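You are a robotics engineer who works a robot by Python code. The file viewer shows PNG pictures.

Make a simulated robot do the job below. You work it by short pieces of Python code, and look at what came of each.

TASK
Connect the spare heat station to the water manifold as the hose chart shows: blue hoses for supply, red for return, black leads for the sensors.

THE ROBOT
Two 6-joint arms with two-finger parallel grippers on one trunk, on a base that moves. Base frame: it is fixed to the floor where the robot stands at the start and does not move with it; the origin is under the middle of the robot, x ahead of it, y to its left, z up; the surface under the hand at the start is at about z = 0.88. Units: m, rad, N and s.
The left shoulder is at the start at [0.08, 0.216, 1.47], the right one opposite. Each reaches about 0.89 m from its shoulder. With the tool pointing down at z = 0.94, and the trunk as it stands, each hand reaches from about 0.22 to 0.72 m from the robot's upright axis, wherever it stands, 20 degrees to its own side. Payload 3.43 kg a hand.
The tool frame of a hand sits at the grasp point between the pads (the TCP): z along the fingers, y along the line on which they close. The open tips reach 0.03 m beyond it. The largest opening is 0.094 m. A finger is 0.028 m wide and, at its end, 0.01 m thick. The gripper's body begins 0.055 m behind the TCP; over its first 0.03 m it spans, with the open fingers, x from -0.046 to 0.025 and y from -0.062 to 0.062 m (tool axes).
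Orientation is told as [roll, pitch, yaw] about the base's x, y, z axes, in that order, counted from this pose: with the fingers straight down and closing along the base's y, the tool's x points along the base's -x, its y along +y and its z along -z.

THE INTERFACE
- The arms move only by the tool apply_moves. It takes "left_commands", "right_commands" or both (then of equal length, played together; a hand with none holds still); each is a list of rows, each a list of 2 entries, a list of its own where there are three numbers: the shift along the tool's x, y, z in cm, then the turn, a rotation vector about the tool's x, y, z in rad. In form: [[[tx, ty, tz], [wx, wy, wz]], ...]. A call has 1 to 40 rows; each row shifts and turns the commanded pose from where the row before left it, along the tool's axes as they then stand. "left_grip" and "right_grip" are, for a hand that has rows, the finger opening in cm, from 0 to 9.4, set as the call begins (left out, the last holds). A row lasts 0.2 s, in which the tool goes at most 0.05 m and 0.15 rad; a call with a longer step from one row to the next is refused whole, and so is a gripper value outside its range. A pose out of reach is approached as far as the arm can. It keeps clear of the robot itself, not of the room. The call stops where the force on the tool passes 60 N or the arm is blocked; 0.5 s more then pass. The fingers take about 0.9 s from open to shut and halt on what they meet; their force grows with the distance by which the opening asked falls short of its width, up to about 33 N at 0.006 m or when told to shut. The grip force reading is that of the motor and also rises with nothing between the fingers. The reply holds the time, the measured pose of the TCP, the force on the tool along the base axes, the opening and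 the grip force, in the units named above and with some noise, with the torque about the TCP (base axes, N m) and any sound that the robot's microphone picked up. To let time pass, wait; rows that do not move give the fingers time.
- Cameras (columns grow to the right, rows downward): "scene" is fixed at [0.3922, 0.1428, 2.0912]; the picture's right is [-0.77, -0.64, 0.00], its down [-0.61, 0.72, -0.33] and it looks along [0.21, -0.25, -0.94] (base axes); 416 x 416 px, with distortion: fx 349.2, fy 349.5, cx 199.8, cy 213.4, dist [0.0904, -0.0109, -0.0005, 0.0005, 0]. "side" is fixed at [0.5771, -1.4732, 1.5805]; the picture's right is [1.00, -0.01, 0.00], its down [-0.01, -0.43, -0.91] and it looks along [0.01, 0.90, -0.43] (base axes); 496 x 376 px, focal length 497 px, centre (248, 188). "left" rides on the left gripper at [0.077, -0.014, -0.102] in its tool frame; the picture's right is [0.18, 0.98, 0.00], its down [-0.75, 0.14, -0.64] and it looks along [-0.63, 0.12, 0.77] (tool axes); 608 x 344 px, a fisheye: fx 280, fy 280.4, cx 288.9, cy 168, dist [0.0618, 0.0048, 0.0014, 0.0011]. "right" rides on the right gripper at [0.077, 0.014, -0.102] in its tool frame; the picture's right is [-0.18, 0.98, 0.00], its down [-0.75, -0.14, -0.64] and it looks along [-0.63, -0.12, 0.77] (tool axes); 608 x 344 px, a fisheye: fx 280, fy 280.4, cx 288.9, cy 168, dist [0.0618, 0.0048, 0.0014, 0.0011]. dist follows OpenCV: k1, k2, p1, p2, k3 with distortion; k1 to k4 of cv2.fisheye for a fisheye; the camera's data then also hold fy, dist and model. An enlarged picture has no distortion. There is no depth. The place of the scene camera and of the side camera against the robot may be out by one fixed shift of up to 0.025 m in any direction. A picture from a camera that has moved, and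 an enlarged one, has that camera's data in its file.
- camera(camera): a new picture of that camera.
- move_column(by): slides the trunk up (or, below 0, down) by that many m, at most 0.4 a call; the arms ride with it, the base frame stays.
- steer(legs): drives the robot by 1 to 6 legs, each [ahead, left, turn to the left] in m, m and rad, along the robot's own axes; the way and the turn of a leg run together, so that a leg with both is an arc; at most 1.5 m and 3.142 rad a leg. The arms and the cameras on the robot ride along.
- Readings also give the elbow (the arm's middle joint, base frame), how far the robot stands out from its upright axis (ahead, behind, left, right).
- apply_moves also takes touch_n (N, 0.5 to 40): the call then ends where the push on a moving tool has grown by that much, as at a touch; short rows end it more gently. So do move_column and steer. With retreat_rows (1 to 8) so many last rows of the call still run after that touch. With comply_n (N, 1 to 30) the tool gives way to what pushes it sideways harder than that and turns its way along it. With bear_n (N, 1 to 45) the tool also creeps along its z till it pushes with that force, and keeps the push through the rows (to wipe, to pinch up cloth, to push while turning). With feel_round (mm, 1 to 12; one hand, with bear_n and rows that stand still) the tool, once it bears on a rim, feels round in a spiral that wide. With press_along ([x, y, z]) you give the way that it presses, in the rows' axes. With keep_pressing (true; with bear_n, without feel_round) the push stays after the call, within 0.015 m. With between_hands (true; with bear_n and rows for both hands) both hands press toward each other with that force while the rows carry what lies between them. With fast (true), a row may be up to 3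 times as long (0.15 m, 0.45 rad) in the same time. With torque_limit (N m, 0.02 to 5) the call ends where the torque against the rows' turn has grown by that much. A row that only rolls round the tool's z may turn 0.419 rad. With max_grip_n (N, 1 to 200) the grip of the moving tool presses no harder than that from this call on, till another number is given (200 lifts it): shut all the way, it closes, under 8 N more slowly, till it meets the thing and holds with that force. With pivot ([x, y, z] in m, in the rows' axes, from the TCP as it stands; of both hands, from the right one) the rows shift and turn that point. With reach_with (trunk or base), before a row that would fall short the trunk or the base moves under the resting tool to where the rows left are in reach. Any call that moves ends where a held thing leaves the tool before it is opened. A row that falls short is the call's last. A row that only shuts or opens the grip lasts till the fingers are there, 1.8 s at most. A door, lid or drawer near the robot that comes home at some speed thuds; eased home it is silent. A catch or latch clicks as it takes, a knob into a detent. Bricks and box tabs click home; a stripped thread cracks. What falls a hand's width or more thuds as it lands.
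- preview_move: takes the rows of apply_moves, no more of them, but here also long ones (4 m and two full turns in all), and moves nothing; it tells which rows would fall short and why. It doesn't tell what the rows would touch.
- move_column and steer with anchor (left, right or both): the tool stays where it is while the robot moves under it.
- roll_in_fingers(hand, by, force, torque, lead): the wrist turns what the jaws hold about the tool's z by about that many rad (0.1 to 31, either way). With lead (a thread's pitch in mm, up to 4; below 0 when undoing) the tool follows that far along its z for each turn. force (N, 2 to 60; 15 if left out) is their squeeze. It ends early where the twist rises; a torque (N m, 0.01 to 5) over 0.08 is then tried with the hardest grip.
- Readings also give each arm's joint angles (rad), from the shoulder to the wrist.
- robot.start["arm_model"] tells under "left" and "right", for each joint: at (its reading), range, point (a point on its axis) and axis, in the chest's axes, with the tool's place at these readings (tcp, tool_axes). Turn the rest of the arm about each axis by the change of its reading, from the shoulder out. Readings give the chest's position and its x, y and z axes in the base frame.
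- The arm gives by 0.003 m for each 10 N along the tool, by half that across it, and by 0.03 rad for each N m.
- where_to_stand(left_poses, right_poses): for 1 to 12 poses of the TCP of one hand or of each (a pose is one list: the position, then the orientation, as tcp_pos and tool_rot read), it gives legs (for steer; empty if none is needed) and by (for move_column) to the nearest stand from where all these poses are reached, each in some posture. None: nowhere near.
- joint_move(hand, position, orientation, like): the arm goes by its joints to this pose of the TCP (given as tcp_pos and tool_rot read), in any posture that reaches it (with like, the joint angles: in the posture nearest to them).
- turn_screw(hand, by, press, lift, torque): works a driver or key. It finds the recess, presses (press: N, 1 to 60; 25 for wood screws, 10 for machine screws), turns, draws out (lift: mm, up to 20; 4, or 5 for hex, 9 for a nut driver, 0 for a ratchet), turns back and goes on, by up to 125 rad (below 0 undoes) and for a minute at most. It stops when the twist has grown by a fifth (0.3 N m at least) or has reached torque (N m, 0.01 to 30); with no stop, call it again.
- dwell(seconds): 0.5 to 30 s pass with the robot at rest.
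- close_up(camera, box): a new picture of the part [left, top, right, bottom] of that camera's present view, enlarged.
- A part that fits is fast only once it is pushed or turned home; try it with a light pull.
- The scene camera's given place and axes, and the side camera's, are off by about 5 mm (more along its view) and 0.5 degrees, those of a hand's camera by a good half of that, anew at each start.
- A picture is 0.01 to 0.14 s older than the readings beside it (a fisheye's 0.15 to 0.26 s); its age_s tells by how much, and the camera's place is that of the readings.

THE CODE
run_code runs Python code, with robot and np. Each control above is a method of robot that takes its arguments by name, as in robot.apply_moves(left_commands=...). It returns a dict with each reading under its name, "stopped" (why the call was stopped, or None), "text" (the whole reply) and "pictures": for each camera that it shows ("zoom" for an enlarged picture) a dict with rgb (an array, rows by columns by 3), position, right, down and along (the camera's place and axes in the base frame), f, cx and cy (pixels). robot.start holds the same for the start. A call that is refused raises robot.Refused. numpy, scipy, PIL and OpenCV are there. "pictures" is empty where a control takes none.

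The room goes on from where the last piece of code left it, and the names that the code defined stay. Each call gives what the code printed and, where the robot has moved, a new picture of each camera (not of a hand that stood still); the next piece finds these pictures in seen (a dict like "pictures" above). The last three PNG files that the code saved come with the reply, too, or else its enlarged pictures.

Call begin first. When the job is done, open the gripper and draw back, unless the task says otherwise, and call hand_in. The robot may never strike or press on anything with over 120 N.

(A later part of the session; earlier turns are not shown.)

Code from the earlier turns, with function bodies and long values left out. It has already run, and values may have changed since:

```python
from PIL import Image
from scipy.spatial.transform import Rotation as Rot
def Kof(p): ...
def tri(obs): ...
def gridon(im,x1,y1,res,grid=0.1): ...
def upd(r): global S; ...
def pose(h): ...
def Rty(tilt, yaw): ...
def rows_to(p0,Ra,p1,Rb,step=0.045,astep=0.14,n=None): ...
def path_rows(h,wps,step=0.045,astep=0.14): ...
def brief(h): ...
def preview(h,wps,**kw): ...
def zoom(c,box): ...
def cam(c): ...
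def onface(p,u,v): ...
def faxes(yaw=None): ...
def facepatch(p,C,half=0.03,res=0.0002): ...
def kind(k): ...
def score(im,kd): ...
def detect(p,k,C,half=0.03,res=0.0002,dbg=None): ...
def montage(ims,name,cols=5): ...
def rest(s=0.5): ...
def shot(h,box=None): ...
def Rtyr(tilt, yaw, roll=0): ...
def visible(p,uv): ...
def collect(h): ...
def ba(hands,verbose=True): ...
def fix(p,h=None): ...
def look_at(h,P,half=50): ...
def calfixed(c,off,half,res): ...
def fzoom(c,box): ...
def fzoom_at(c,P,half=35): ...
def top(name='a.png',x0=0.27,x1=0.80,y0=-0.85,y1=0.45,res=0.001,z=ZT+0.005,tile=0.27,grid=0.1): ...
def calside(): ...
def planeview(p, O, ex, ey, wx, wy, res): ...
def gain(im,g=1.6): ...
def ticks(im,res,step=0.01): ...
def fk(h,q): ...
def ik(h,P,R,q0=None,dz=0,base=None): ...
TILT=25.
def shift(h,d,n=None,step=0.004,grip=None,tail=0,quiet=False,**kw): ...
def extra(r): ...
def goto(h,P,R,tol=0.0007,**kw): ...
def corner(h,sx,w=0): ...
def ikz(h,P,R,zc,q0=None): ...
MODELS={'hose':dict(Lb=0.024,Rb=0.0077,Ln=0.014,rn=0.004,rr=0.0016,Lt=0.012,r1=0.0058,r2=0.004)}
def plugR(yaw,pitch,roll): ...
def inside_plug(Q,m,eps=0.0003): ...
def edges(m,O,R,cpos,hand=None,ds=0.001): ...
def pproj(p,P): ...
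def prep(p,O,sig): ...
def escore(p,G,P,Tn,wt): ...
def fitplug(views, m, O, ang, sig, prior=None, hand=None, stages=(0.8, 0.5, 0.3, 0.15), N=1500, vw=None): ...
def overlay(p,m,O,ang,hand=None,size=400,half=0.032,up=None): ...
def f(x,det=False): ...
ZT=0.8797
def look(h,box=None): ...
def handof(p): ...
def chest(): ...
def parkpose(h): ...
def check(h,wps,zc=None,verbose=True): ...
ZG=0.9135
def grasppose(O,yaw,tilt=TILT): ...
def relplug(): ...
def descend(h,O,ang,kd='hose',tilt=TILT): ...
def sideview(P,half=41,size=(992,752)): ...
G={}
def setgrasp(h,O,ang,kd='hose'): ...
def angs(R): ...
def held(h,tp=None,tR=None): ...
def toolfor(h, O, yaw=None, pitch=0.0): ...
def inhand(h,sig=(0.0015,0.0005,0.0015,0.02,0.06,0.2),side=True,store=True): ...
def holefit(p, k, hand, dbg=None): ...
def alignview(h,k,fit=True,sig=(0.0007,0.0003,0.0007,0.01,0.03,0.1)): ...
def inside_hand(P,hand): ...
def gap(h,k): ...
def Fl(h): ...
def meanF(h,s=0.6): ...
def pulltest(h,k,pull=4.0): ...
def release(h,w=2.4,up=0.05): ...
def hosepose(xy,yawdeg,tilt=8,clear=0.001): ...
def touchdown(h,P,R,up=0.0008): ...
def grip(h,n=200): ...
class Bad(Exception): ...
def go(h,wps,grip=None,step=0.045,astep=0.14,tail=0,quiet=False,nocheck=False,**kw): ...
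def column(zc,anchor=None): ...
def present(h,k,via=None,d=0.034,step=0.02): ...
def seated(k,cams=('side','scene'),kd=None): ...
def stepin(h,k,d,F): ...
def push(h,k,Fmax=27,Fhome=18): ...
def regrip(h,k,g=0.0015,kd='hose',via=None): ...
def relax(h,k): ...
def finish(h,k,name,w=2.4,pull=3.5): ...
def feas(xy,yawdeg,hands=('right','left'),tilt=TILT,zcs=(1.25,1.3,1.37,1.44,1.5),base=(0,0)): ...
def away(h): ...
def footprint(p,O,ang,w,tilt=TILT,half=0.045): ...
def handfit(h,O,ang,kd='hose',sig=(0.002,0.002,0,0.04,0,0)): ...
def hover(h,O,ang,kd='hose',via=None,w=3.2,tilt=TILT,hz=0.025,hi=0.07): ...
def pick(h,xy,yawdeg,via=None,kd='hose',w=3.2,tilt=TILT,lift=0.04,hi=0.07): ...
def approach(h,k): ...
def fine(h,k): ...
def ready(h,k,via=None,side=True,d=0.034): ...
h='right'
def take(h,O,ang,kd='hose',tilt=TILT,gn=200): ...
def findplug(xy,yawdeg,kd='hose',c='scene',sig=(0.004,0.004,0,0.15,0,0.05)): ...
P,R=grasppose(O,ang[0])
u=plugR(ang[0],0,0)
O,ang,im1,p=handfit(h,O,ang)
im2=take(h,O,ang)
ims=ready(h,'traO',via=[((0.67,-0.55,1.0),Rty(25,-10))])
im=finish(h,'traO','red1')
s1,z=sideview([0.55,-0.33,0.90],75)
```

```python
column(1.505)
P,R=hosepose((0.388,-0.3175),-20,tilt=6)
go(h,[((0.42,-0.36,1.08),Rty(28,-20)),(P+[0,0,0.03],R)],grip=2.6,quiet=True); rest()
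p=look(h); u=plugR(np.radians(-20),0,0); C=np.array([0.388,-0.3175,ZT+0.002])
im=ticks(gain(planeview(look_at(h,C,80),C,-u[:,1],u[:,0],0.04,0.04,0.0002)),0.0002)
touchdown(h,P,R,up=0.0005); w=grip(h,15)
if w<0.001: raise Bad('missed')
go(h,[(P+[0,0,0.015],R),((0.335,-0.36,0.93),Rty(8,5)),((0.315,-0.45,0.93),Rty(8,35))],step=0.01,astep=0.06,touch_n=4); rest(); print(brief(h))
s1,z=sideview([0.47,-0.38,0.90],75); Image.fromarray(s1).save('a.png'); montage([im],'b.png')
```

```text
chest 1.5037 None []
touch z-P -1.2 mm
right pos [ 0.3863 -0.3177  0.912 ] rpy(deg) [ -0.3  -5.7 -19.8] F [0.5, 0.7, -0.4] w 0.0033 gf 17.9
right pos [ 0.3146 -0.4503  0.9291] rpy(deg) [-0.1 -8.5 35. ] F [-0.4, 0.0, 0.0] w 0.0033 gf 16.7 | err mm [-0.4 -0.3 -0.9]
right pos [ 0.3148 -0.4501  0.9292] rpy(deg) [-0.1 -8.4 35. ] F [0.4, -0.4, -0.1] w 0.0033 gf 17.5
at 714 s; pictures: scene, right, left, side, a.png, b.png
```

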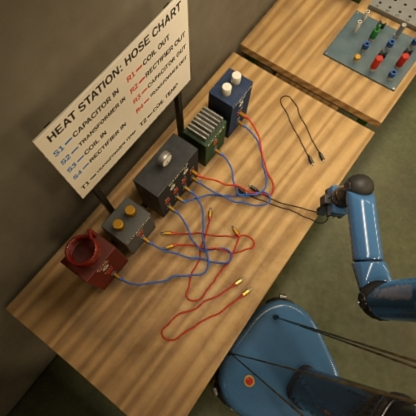

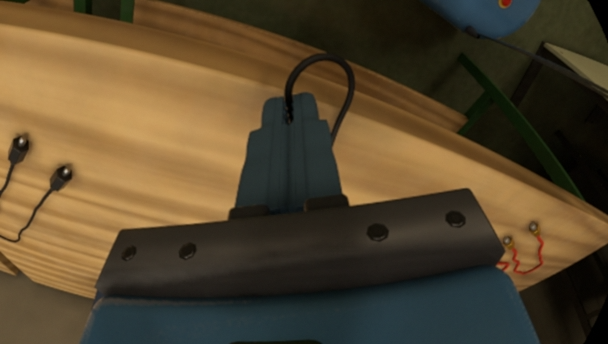

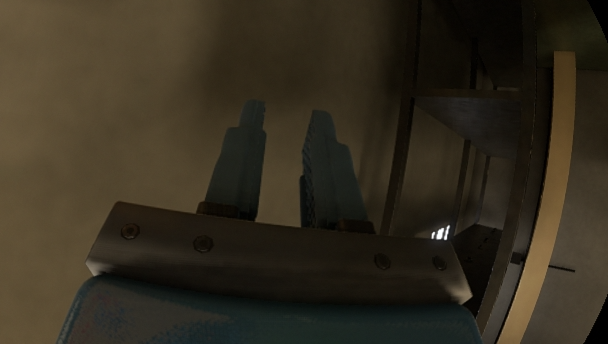

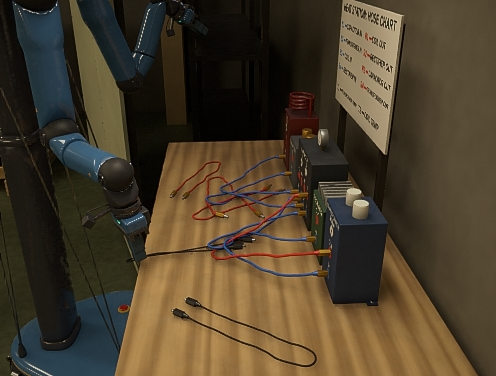

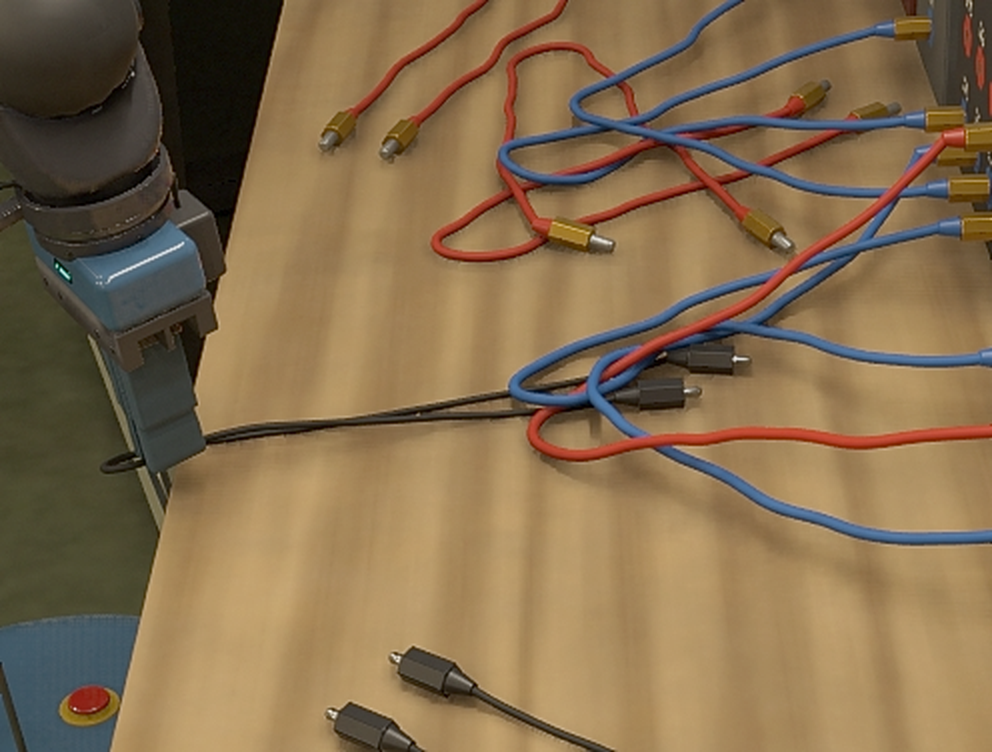

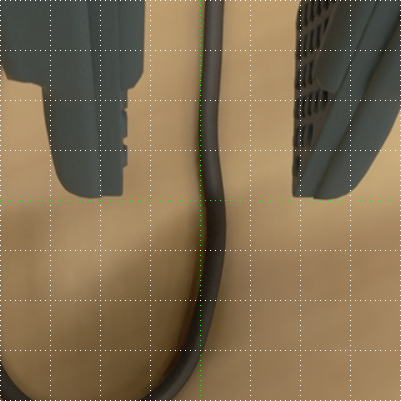

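```python
go(h,[((0.285,-0.54,0.93),Rty(8,45)),((0.31,-0.65,0.935),Rty(8,58))],step=0.01,astep=0.06,touch_n=4); rest(); print(brief(h))
s1,z=sideview([0.47,-0.48,0.90],75); Image.fromarray(s1).save('a.png')
```

```text
right pos [ 0.3086 -0.6501  0.9366] rpy(deg) [-0.2 -7.8 58. ] F [-0.5, 0.3, -0.7] w 0.0033 gf 17.2 | err mm [-1.4 -0.1  1.6]
right pos [ 0.3085 -0.65    0.9366] rpy(deg) [-0.2 -7.8 58. ] F [0.6, 0.6, 0.8] w 0.0033 gf 16.9
at 724 s; pictures: scene, right, side, a.png
```

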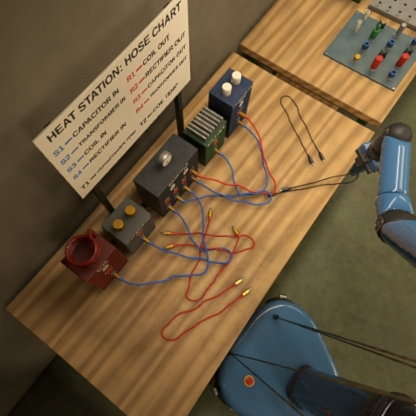

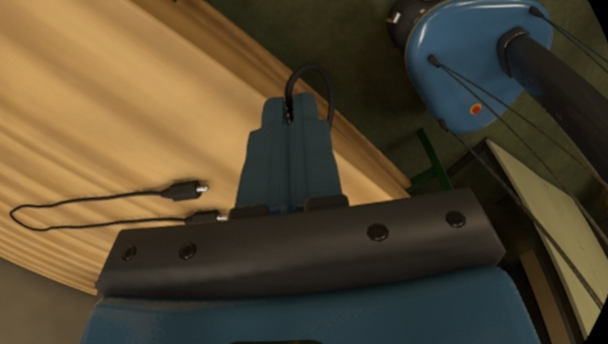

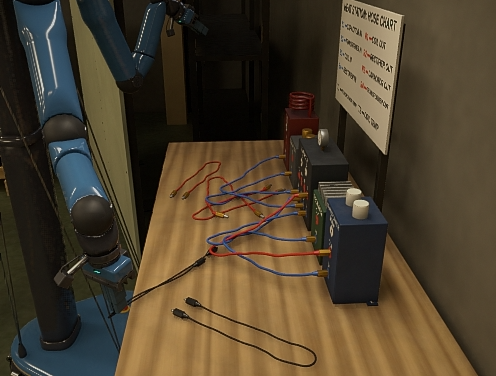

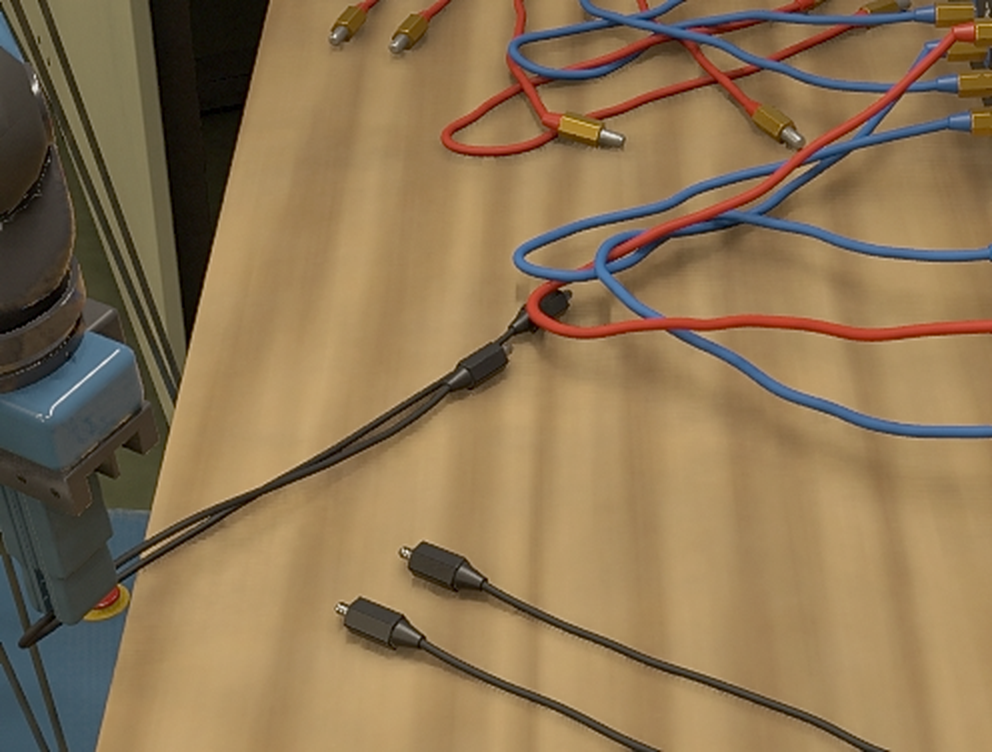

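```python
go(h,[((0.335,-0.735,0.935),Rty(6,68)),((0.372,-0.742,0.916),Rty(6,78))],step=0.01,astep=0.06,touch_n=4); rest(); print(brief(h))
shift(h,[0,0,0],n=1,grip=2.4,tail=2,quiet=True,max_grip_n=200)
p,R=pose(h); go(h,[(p+[0,0,0.06],R),((0.40,-0.62,1.12),Rty(25,10)),parkpose(h)],quiet=True); rest()
T=top('a.png',x0=0.3,x1=0.8,y0=-0.85,y1=-0.25,res=0.0007)
im=top('b.png',x0=0.40,x1=0.76,y0=-0.28,y1=0.10,res=0.0004,tile=0.19)
```

```text
check right err 0.034 margin (np.float64(-0.08), 3) elbow z 1.31 end q [ 1.09  0.9   0.    0.22  0.07 -1.09 -2.48]
Traceback (most recent call last):
  File "code69", line 2, in <module>
    go(h,[((0.335,-0.735,0.935),Rty(6,68)),((0.372,-0.742,0.916),Rty(6,78))],step=0.01,astep=0.06,touch_n=4); rest(); print(brief(h))
    ~~^^^^^^^^^^^^^^^^^^^^^^^^^^^^^^^^^^^^^^^^^^^^^^^^^^^^^^^^^^^^^^^^^^^^^^^^^^^^^^^^^^^^^^^^^^^^^^^^^^^^^^
  File "code32", line 5, in go
    check(h,wps); raise Bad('path fails check')
                  ^^^^^^^^^^^^^^^^^^^^^^^^^^^^^
Bad: path fails check
at 724 s; pictures: none, as the robot has not moved
```

```python
column(1.40,'right')
go(h,[((0.335,-0.735,0.935),Rty(6,68)),((0.372,-0.742,0.916),Rty(6,78))],step=0.01,astep=0.06,touch_n=4); rest(); print(brief(h))
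shift(h,[0,0,0],n=1,grip=2.4,tail=2,quiet=True,max_grip_n=200)
p,R=pose(h); go(h,[(p+[0,0,0.06],R),((0.42,-0.68,1.06),Rty(30,10)),parkpose(h)],quiet=True); rest()
T=top('a.png',x0=0.3,x1=0.8,y0=-0.85,y1=-0.25,res=0.0007)
im=top('b.png',x0=0.40,x1=0.76,y0=-0.28,y1=0.10,res=0.0004,tile=0.19)
```

```text
chest 1.3996 None []
right pos [ 0.3712 -0.741   0.9142] rpy(deg) [-0.2 -5.7 77.9] F [-0.4, -0.2, 1.1] w 0.0033 gf 17.8 | err mm [-0.8  1.  -1.8]
right pos [ 0.3711 -0.741   0.9143] rpy(deg) [-0.3 -5.7 77.9] F [-0.5, 0.4, -0.2] w 0.0033 gf 17.3
at 738 s; pictures: scene, right, left, side, a.png, b.png
```

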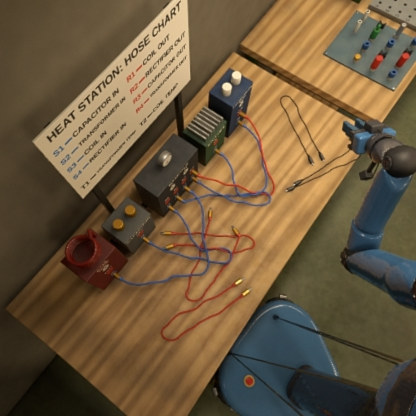

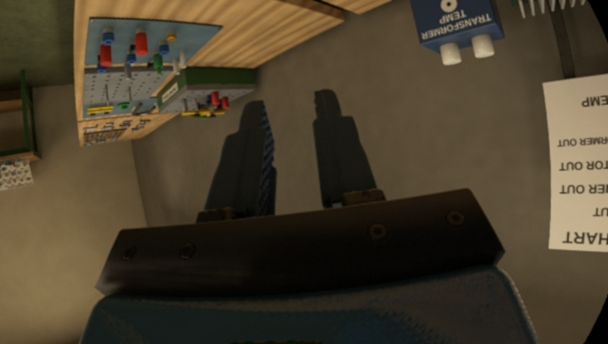

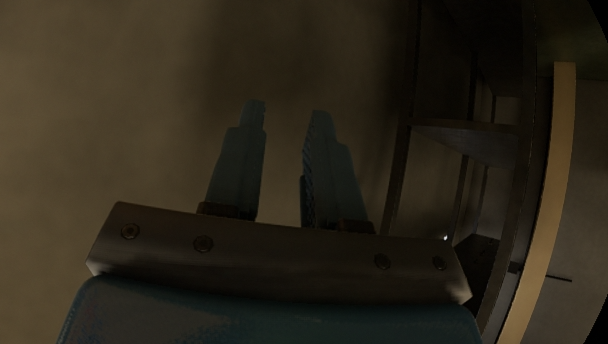

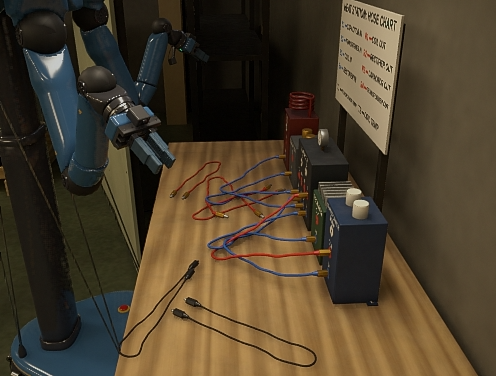

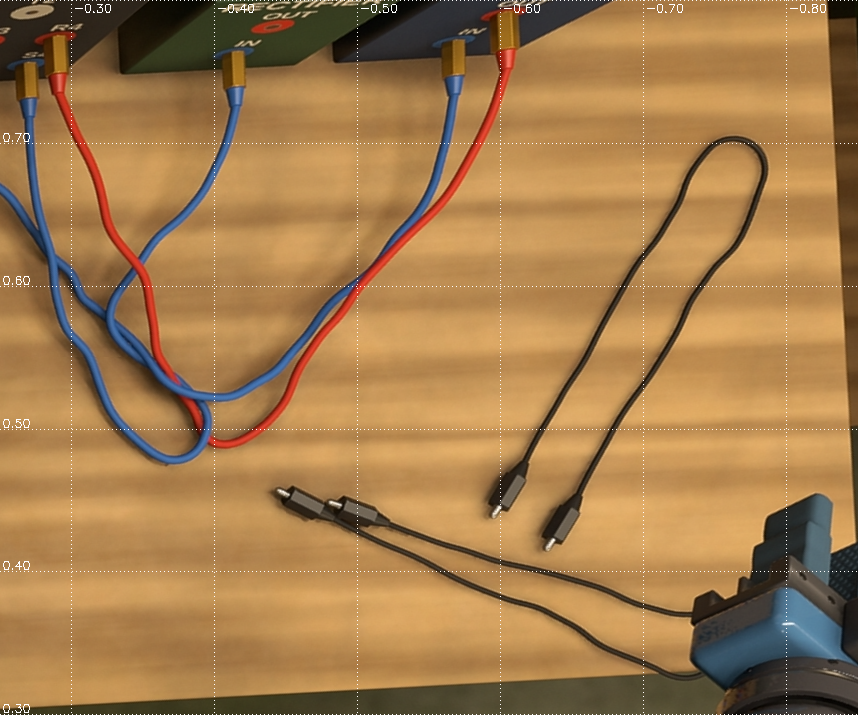

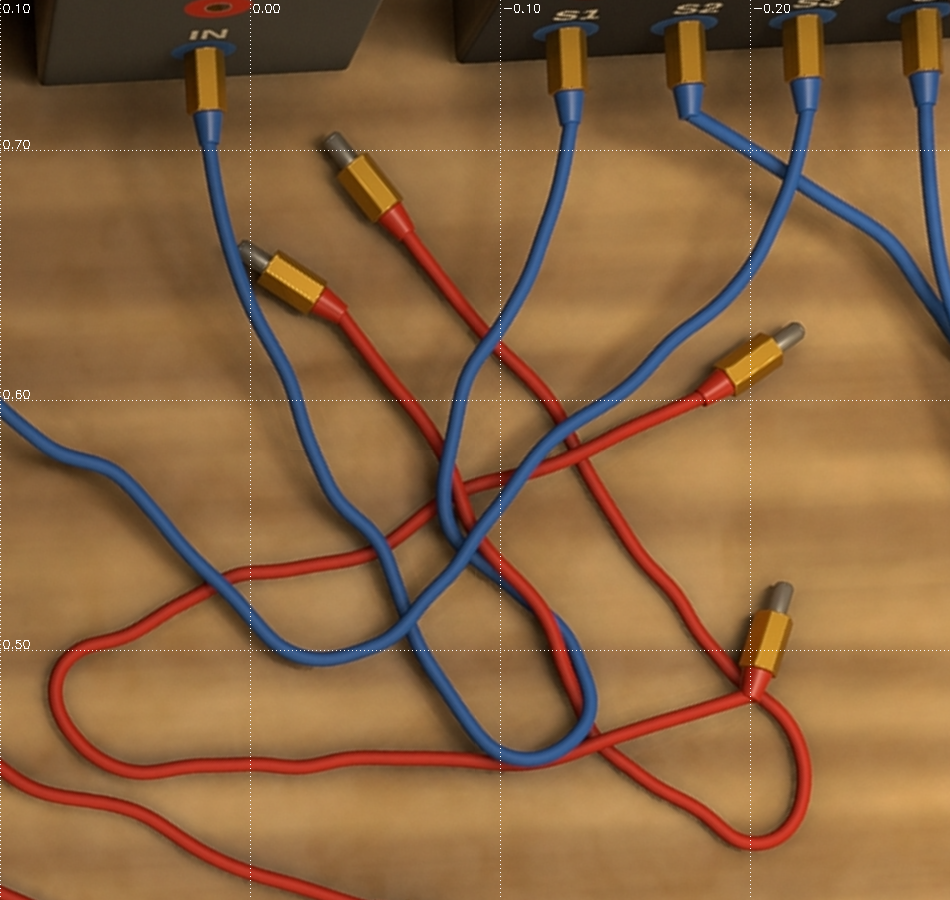

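```python
def pickcheck(h,xy,yawdeg,via=None,kd='hose',w=2.6,hz=0.05,hi=0.10,c='scene'):
    O,ang,im0=findplug(xy,yawdeg,kd,c)
    O,ang,im1,p=hover(h,O,ang,kd,via=via,w=w,hz=hz,hi=hi)
    return O,ang,[im0,im1,footprint(look_at(h,O,90),O,ang,w)]
column(1.39)
O,ang,ims0=pickcheck(h,(0.685,-0.047),37,via=[((0.55,-0.35,1.12),Rty(35,0)),((0.64,-0.09,1.06),Rty(28,30))])
im2=take(h,O,ang); shift(h,[0,0,0.06],step=0.01,quiet=True); print(brief(h))
ims=ready(h,'R3',via=[((0.665,-0.10,1.0),Rty(25,15)),((0.665,-0.19,1.005),Rty(25,3))])
montage(ims0+[im2]+ims,'b.png',4); s1,z=sideview([0.57,-0.13,0.91],62); Image.fromarray(s1).save('a.png')
```

```text
chest 1.3901 None []
plug [ 0.6947 -0.0405  0.8865] [38.2 -0.   2.5] score 0.68
hand fit [ 0.6925 -0.0419  0.8865] [38.2 -0.   2.5] score 0.60 moved [-2.2 -1.4  0. ]
touch z-P 0.1 mm [-0.5, -0.1, 1.3]
hand fit [ 0.6934 -0.0411  0.8865] [38.3 -0.   2.5] score 0.67 moved [0.9 0.7 0. ]
dz 0.7; to go along -0.2, left -1.0 mm; yaw off 0.1
right pos [ 0.6732 -0.0585  0.9142] rpy(deg) [  0.1 -24.9  38.3] F [-0.2, -0.2, 0.1] w 0.0145 gf 32.6
grasp O tool [-12.5   0.   36.3]
right pos [ 0.6724 -0.0572  0.9735] rpy(deg) [  0.1 -24.9  38.3] F [-1.0, -1.4, -1.0] w 0.0145 gf 33.1
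right pos [ 0.681  -0.2155  1.0019] rpy(deg) [  0.1 -25.    2.7] F [0.0, 1.5, -0.7] w 0.0145 gf 33.2
guess score 0.00 O tool [-12.5   0.   36.3] tip tool [-25.2   0.   42.2] ang [2.8 0.1 2.6] tip [ 0.7218 -0.2126  0.9748]
hand score 0.74 O tool [-13.8   0.2  37.5] tip tool [-26.5   0.3  43.2] ang [3.2 1.1 0.7] tip [ 0.7235 -0.2122  0.9745]
side score 0.74 O tool [-12.5   0.2  36.2] tip tool [-25.2   0.3  42.2] ang [ 3.2 -0.2  0.9] tip [ 0.7218 -0.2123  0.9748]
front face ahead of TCP 28.3 mm
 hole score 0.82 vis 0.24 off map (left 0.4, up -0.1); tip->hole: ahead 18.8 left 0.7 up -0.2 mm; yaw 0.2 pitch 1.1
 hole score 0.83 vis 0.22 off map (left 0.9, up -0.6); tip->hole: ahead 5.5 left -0.0 up -0.4 mm; yaw 0.2 pitch 1.0
at 758 s; pictures: scene, right, left, side, b.png, a.png
```

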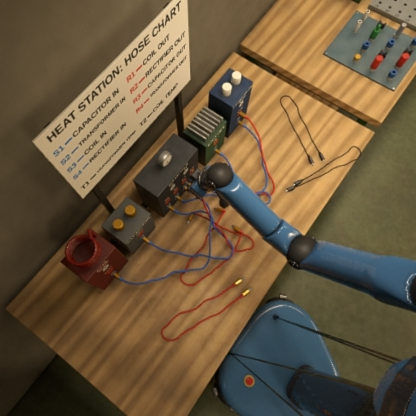

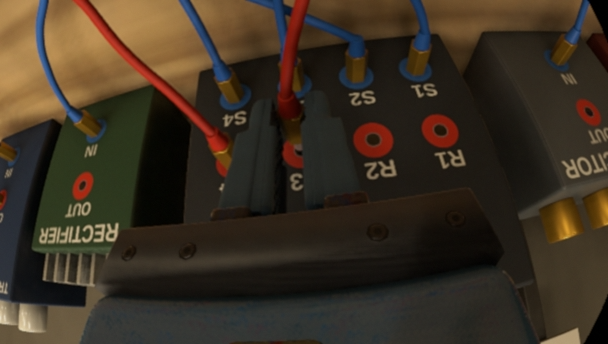

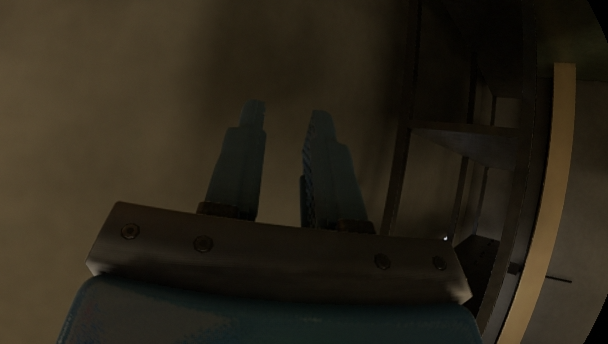

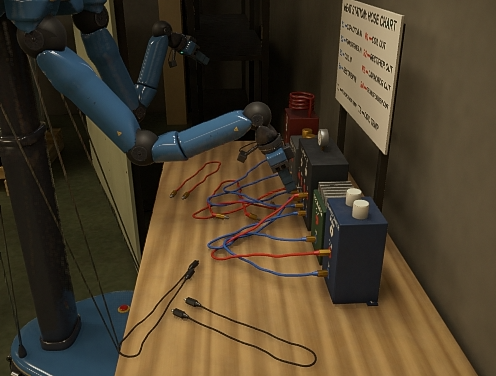

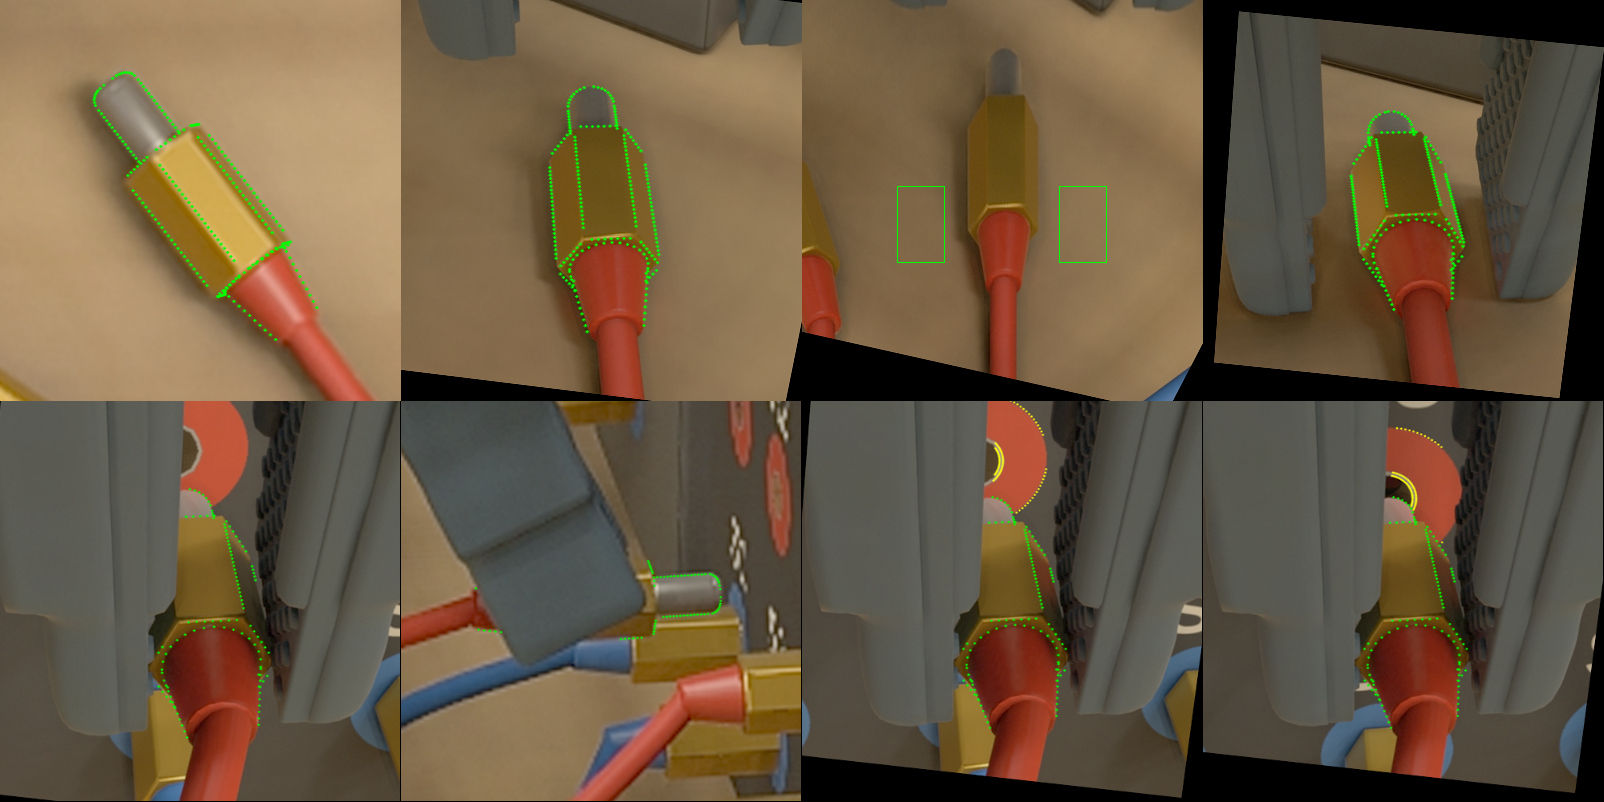

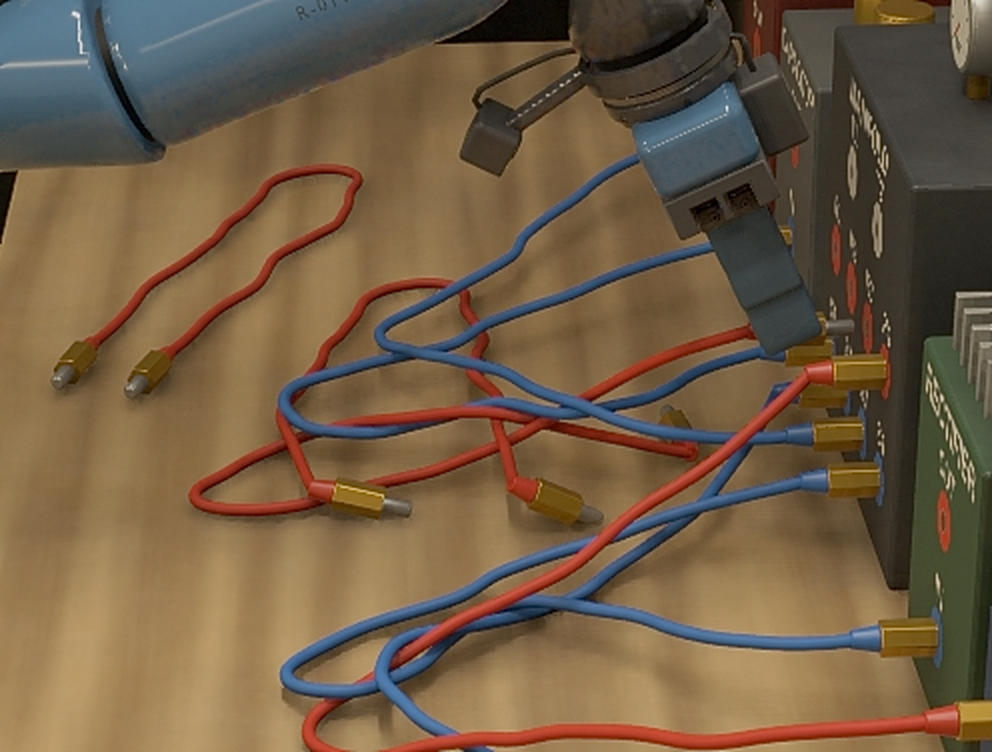

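```python
im=finish(h,'R3','red2'); away(h)
montage([im]+seated('R3'),'b.png',4); im=top('a.png',x0=0.40,x1=0.76,y0=-0.30,y1=0.12,res=0.0004,tile=0.22)
s1,z=sideview([0.59,-0.13,0.91],55); Image.fromarray(s1).save('c.png')
```

```text
in: gap 8.3 [-4.2  1.1 -1.4] 
  push: gap 5.7 [-4.6  1.1 -2.5] 
  push: gap 4.4 [-9.2  1.4 -1.2] 
  push: gap 3.3 [-12.    1.6  -2.2] 
  push: gap 2.9 [-14.4   3.   -0.7] 
  push: gap -0.2 [-11.1   0.8  -1.4] ['heard: snap']
  push: gap -0.9 [-14.7   0.1  -1.6] 
  push: gap -1.1 [-18.1   1.9  -0.9] 
  push: gap -0.9 [-20.7   0.4  -0.6] 
  pull: gap -1.0 [-11.6   0.9  -1. ]
  pull: gap -0.9 [-2.8 -0.2 -2. ]
  pull: gap -0.1 [ 3.7  0.3 -4.1]
  relaxed: gap -0.1 [2.1 1.4 0.3]
right pos [ 0.6845 -0.2128  1.0505] rpy(deg) [  0.1 -25.1   2.8] F [-0.1, 1.0, -0.6] w 0.0236 gf 0.1 | err mm [-0.   0.9  0.5]
R3 side gap 0.4 pitch -2.9 sc 0.53 | scene gap 0.3 pitch -1.2 sc 0.55
at 786 s; pictures: scene, right, side, b.png, a.png, c.png
```

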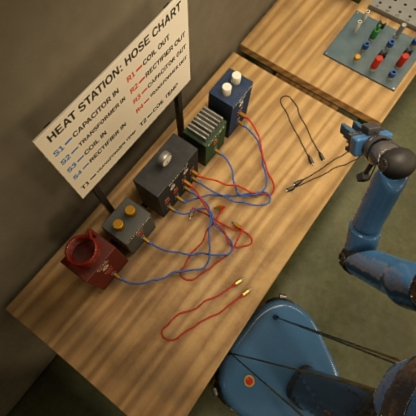

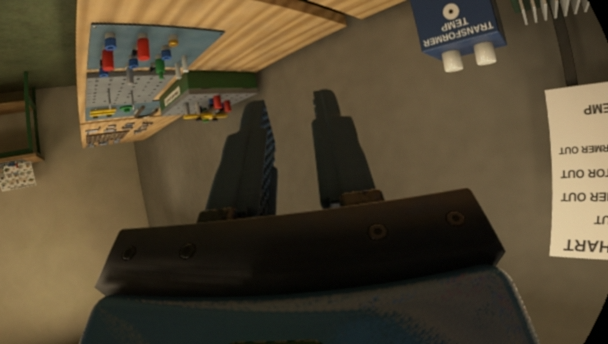

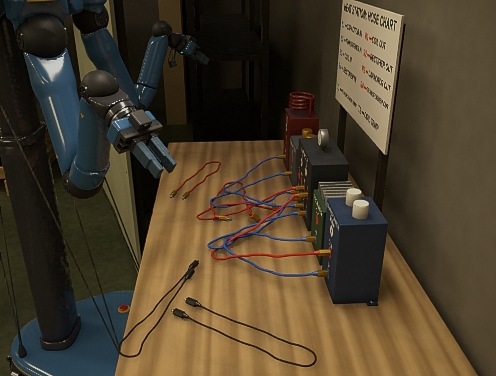

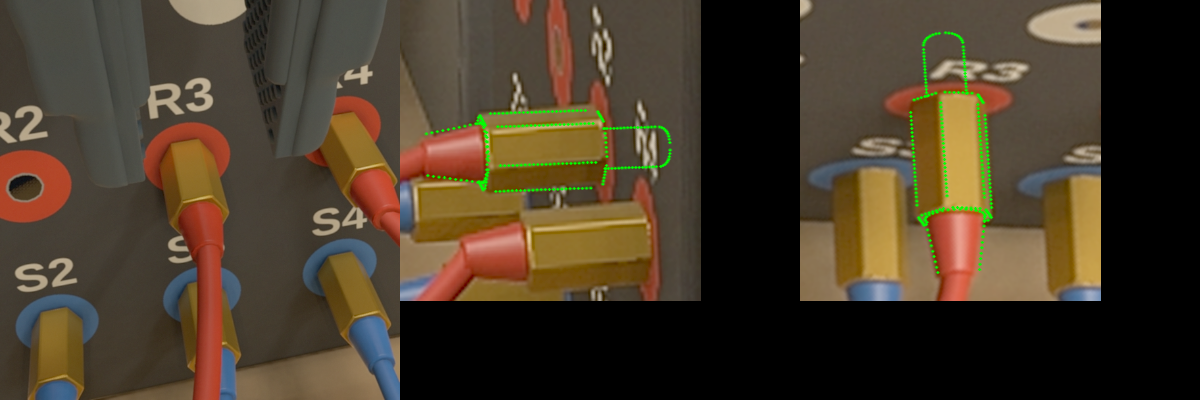

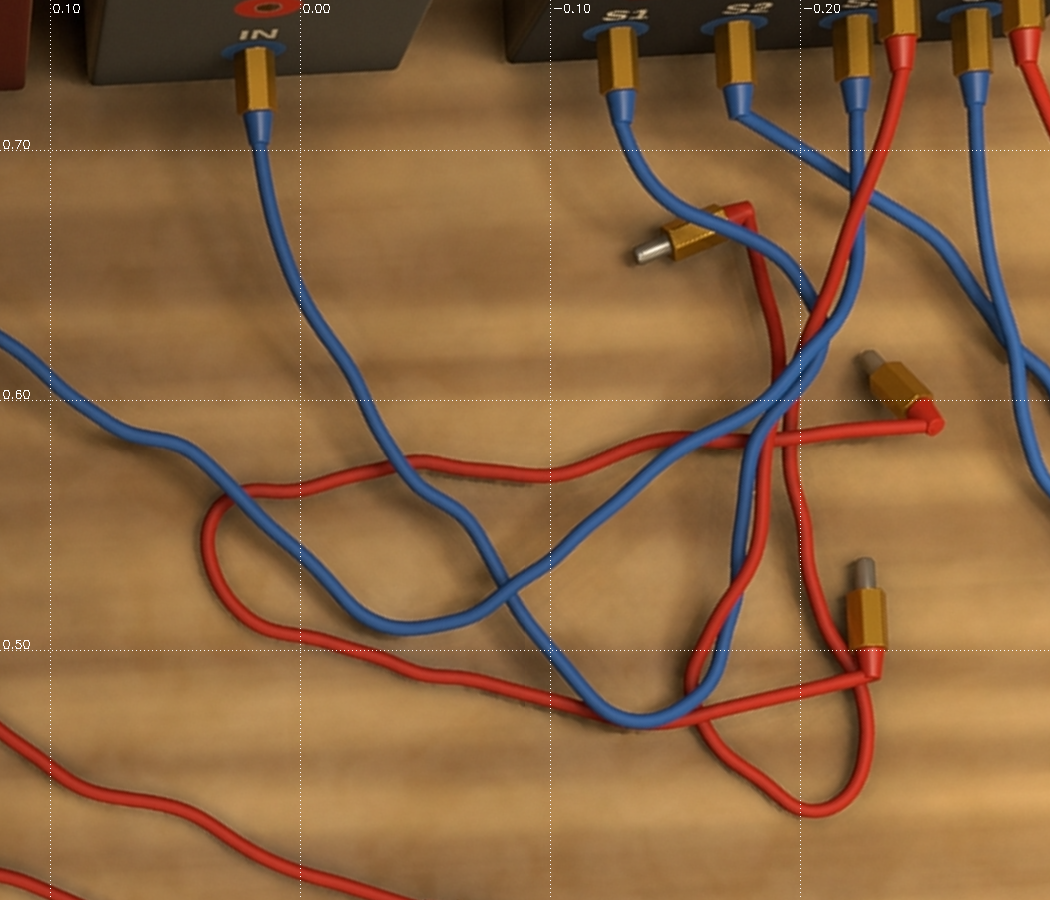

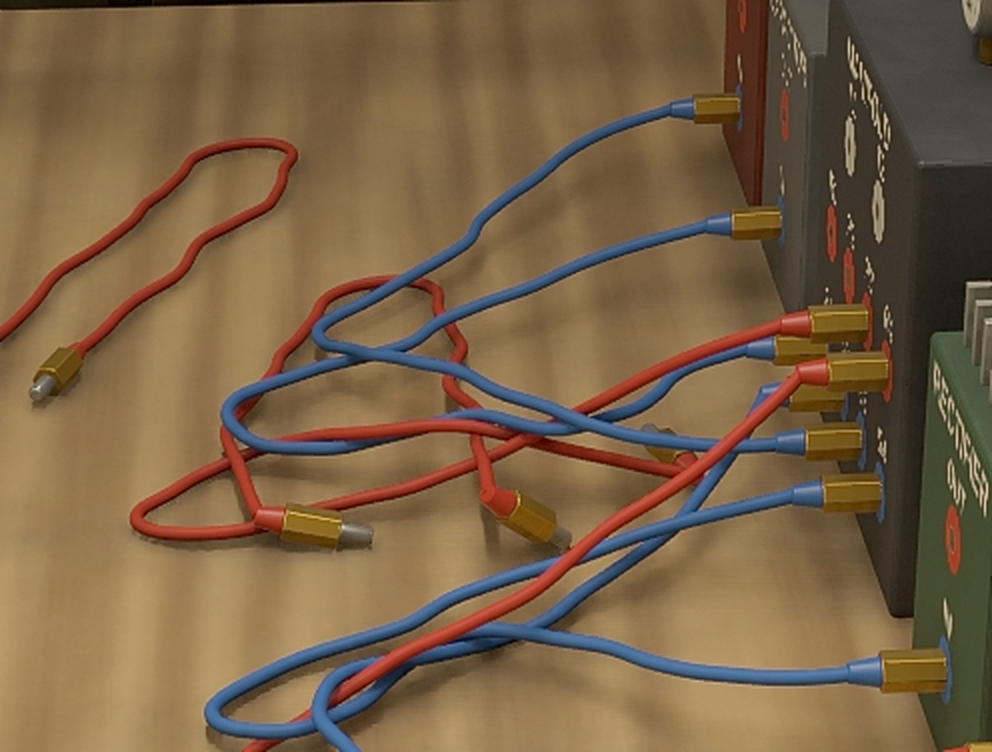

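```python
h='left'
O,ang,im0=findplug((0.668,-0.158),113)
def revpose(O,yaw,tilt=30,inset=0.0):
    # gripper faces the nose; its lowest corner sits inset behind the body's front face
    t=np.radians(tilt); u=-np.array([np.cos(yaw),np.sin(yaw),0]); P=O+u*(inset-(0.0295*np.sin(t)-0.0134*np.cos(t)))
    P[2]=ZG+(0.0295*np.cos(t)+0.0134*np.sin(t))-0.0324; return P,Rty(tilt,np.degrees(yaw)-180),u
P,R,u=revpose(O,ang[0]); print(P)
wps=[((0.55,0.25,1.12),Rty(38,-10)),(P-0.045*u+[0,0,0.12],R),(P-0.045*u+[0,0,0.012],R)]
print(check(h,wps+[(P,R)]))
go(h,wps,grip=2.4,quiet=True,step=0.03); rest()
O,ang,im1,p=handfit(h,O,ang,sig=(0.0025,0.0025,0,0.05,0,0.05))
s1,z=sideview([0.65,-0.11,0.92],45,size=(660,500)); montage([im0,im1,s1],'a.png',3)
```

```text
plug [ 0.6625 -0.1458  0.8865] [110.9   0.    1.1] score 0.53
[ 0.6614 -0.1429  0.9133]
check left err 0.000 margin (np.float64(0.1), 3) elbow z 1.05 end q [-0.45  0.85  0.    0.55  0.41 -1.04 -0.9 ]
True
hand fit [ 0.6622 -0.1471  0.8865] [112.4   0.    2.9] score 0.75 moved [-0.3 -1.2 -0. ]
at 793 s; pictures: scene, left, side, a.png
```

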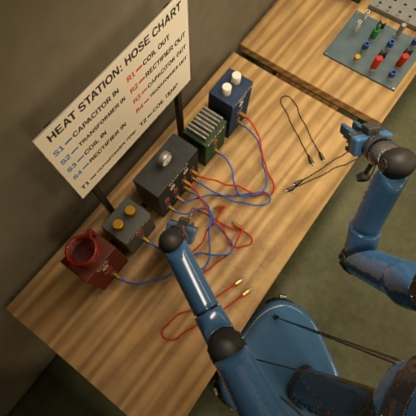

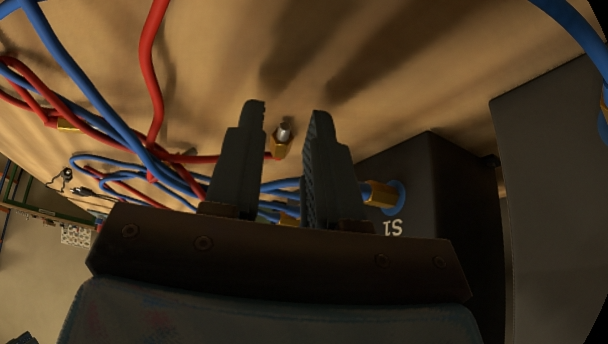

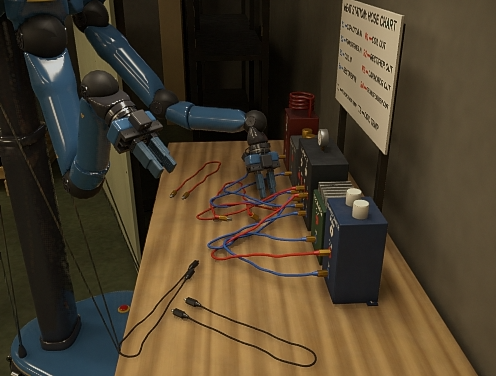

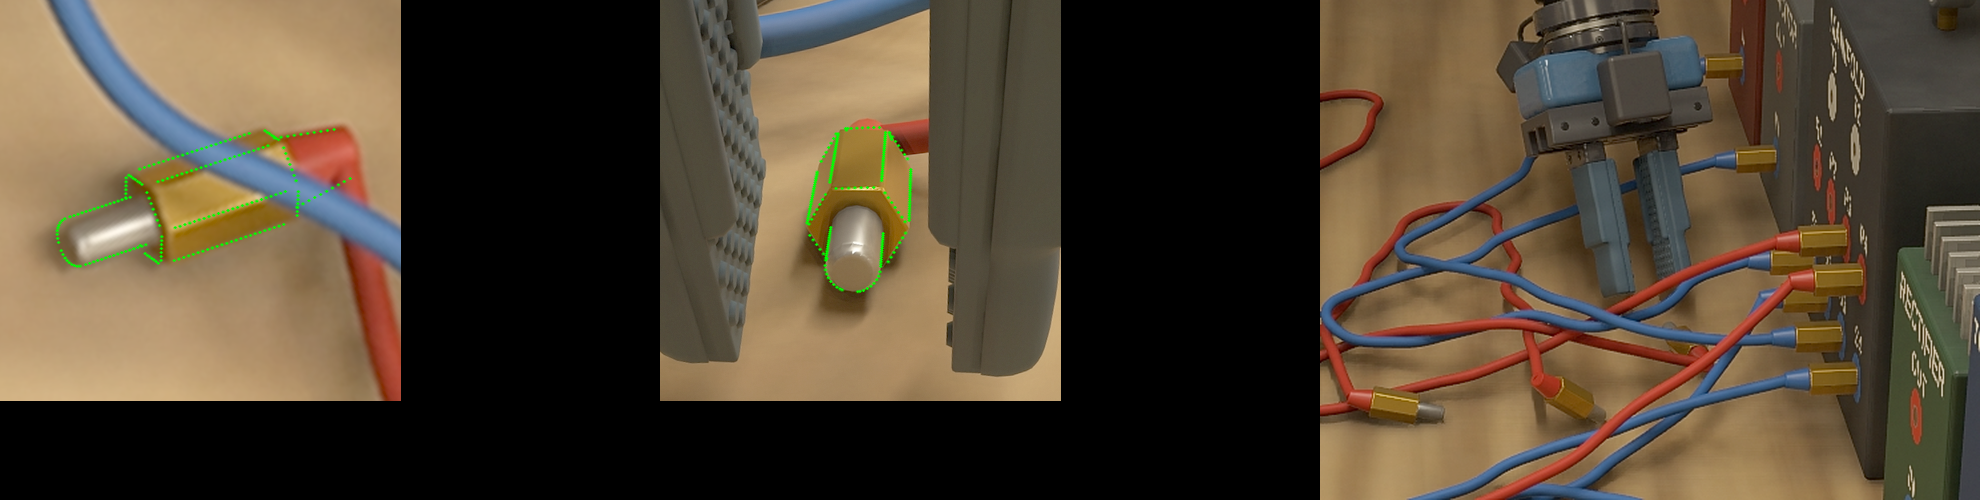

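```python
P,R,u=revpose(O,ang[0],inset=0.0)
touchdown(h,P-0.04*u,R,up=0.002)
q=pose(h)[0]; d=P-q; d[2]=0.0003
r=shift(h,d,step=0.003,touch_n=4); rest()
w=grip(h)
if w<0.006: raise Bad('missed')
go(h,[(P-0.035*u+[0,0,0.006],R),((0.645,-0.075,0.925),Rty(25,-90))],step=0.008,astep=0.06,touch_n=5); rest(); print(brief(h))
s1,z=sideview([0.60,-0.11,0.91],55); Image.fromarray(s1).save('a.png')
```

```text
touch z-P -0.1 mm
left pos [ 0.6574 -0.1321  0.9156] rpy(deg) [ -0.1 -30.1 -67.6] F [-1.8, 3.4, 0.8] w 0.0235 gf 0.1 | stopped in row 12 (left hand): the force on the tool changed by as much as was asked; the commanded pose now lies on the row's line, as far along as the tool got ["stopped in row 12 (left hand): the force on the tool changed by as much as was asked; the commanded pose now lies on the row's line, as far along as the tool got"]
left pos [ 0.6582 -0.1324  0.9147] rpy(deg) [ -0.1 -30.3 -67.5] F [0.8, 1.2, 2.2] w 0.0066 gf 33.4
left pos [ 0.6428 -0.0725  0.9273] rpy(deg) [ -0.2 -24.8 -89.9] F [0.1, -0.5, -1.1] w 0.0064 gf 33.0 | err mm [-2.2  2.5  2.3]
left pos [ 0.6435 -0.0758  0.9261] rpy(deg) [ -0.3 -24.6 -89.8] F [-0.2, -0.4, 0.1] w 0.0064 gf 32.4
at 806 s; pictures: scene, left, side, a.png
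```

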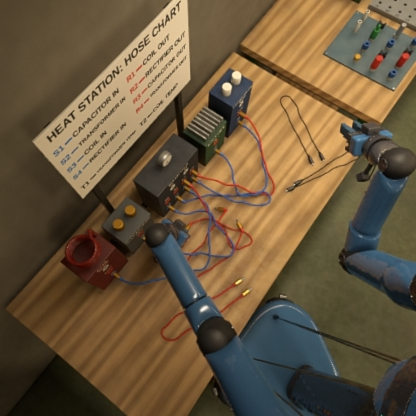

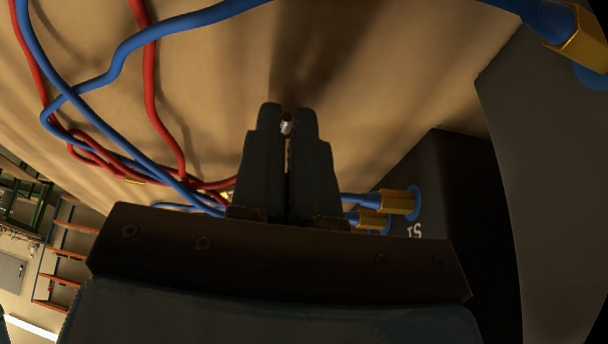

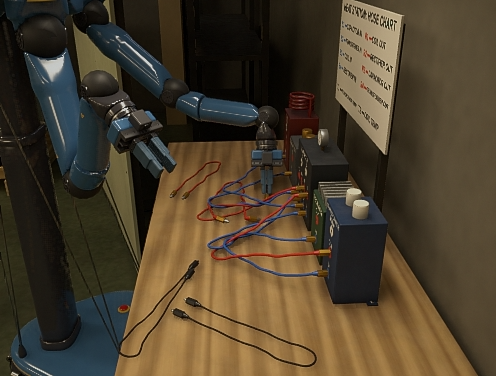

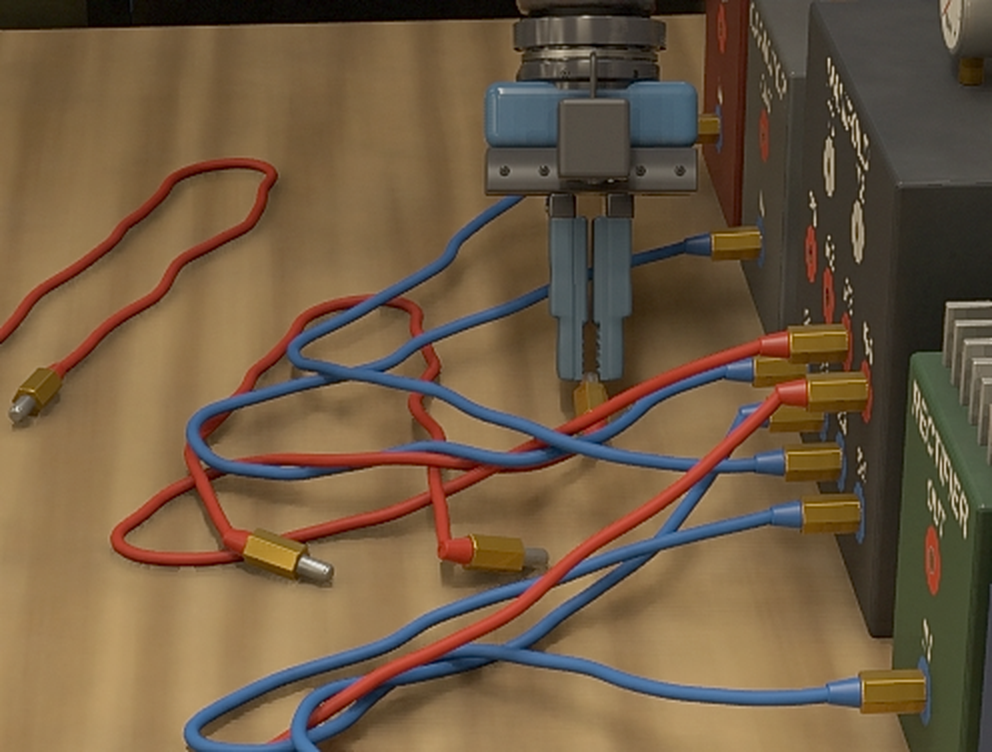

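```python
go(h,[((0.64,-0.03,0.922),Rty(27,-104)),((0.64,-0.033,0.9165),Rty(29,-104))],step=0.008,astep=0.06,touch_n=5); rest(); print(brief(h))
shift(h,[0,0,0],n=1,grip=2.6,tail=2,quiet=True)
p,R=pose(h); go(h,[(p+[0,0.003,0.10],R),((0.56,0.10,1.08),Rty(32,-50))],quiet=True,step=0.02); away(h)
montage(seated('S1')+seated('S2',('scene',))+seated('capI'),'b.png',5); im=top('a.png',x0=0.40,x1=0.76,y0=-0.30,y1=0.12,res=0.0005,tile=0.22)
```

```text
left pos [ 0.6417 -0.031   0.9164] rpy(deg) [   0.6  -28.9 -104.4] F [0.5, 0.3, 0.1] w 0.0067 gf 33.8 | err mm [ 1.7  2.  -0.1]
left pos [ 0.6417 -0.0311  0.9163] rpy(deg) [   0.5  -28.9 -104.4] F [-0.1, 0.6, 0.7] w 0.0066 gf 33.5
S1 side gap 0.3 pitch -0.5 sc 0.61 | scene gap 0.6 pitch -0.9 sc 0.63
S2 scene gap 0.6 pitch -0.8 sc 0.60
capI side gap 0.8 pitch 0.7 sc 0.56 | scene gap 1.3 pitch -1.4 sc 0.63
at 817 s; pictures: scene, left, side, b.png, a.png
```

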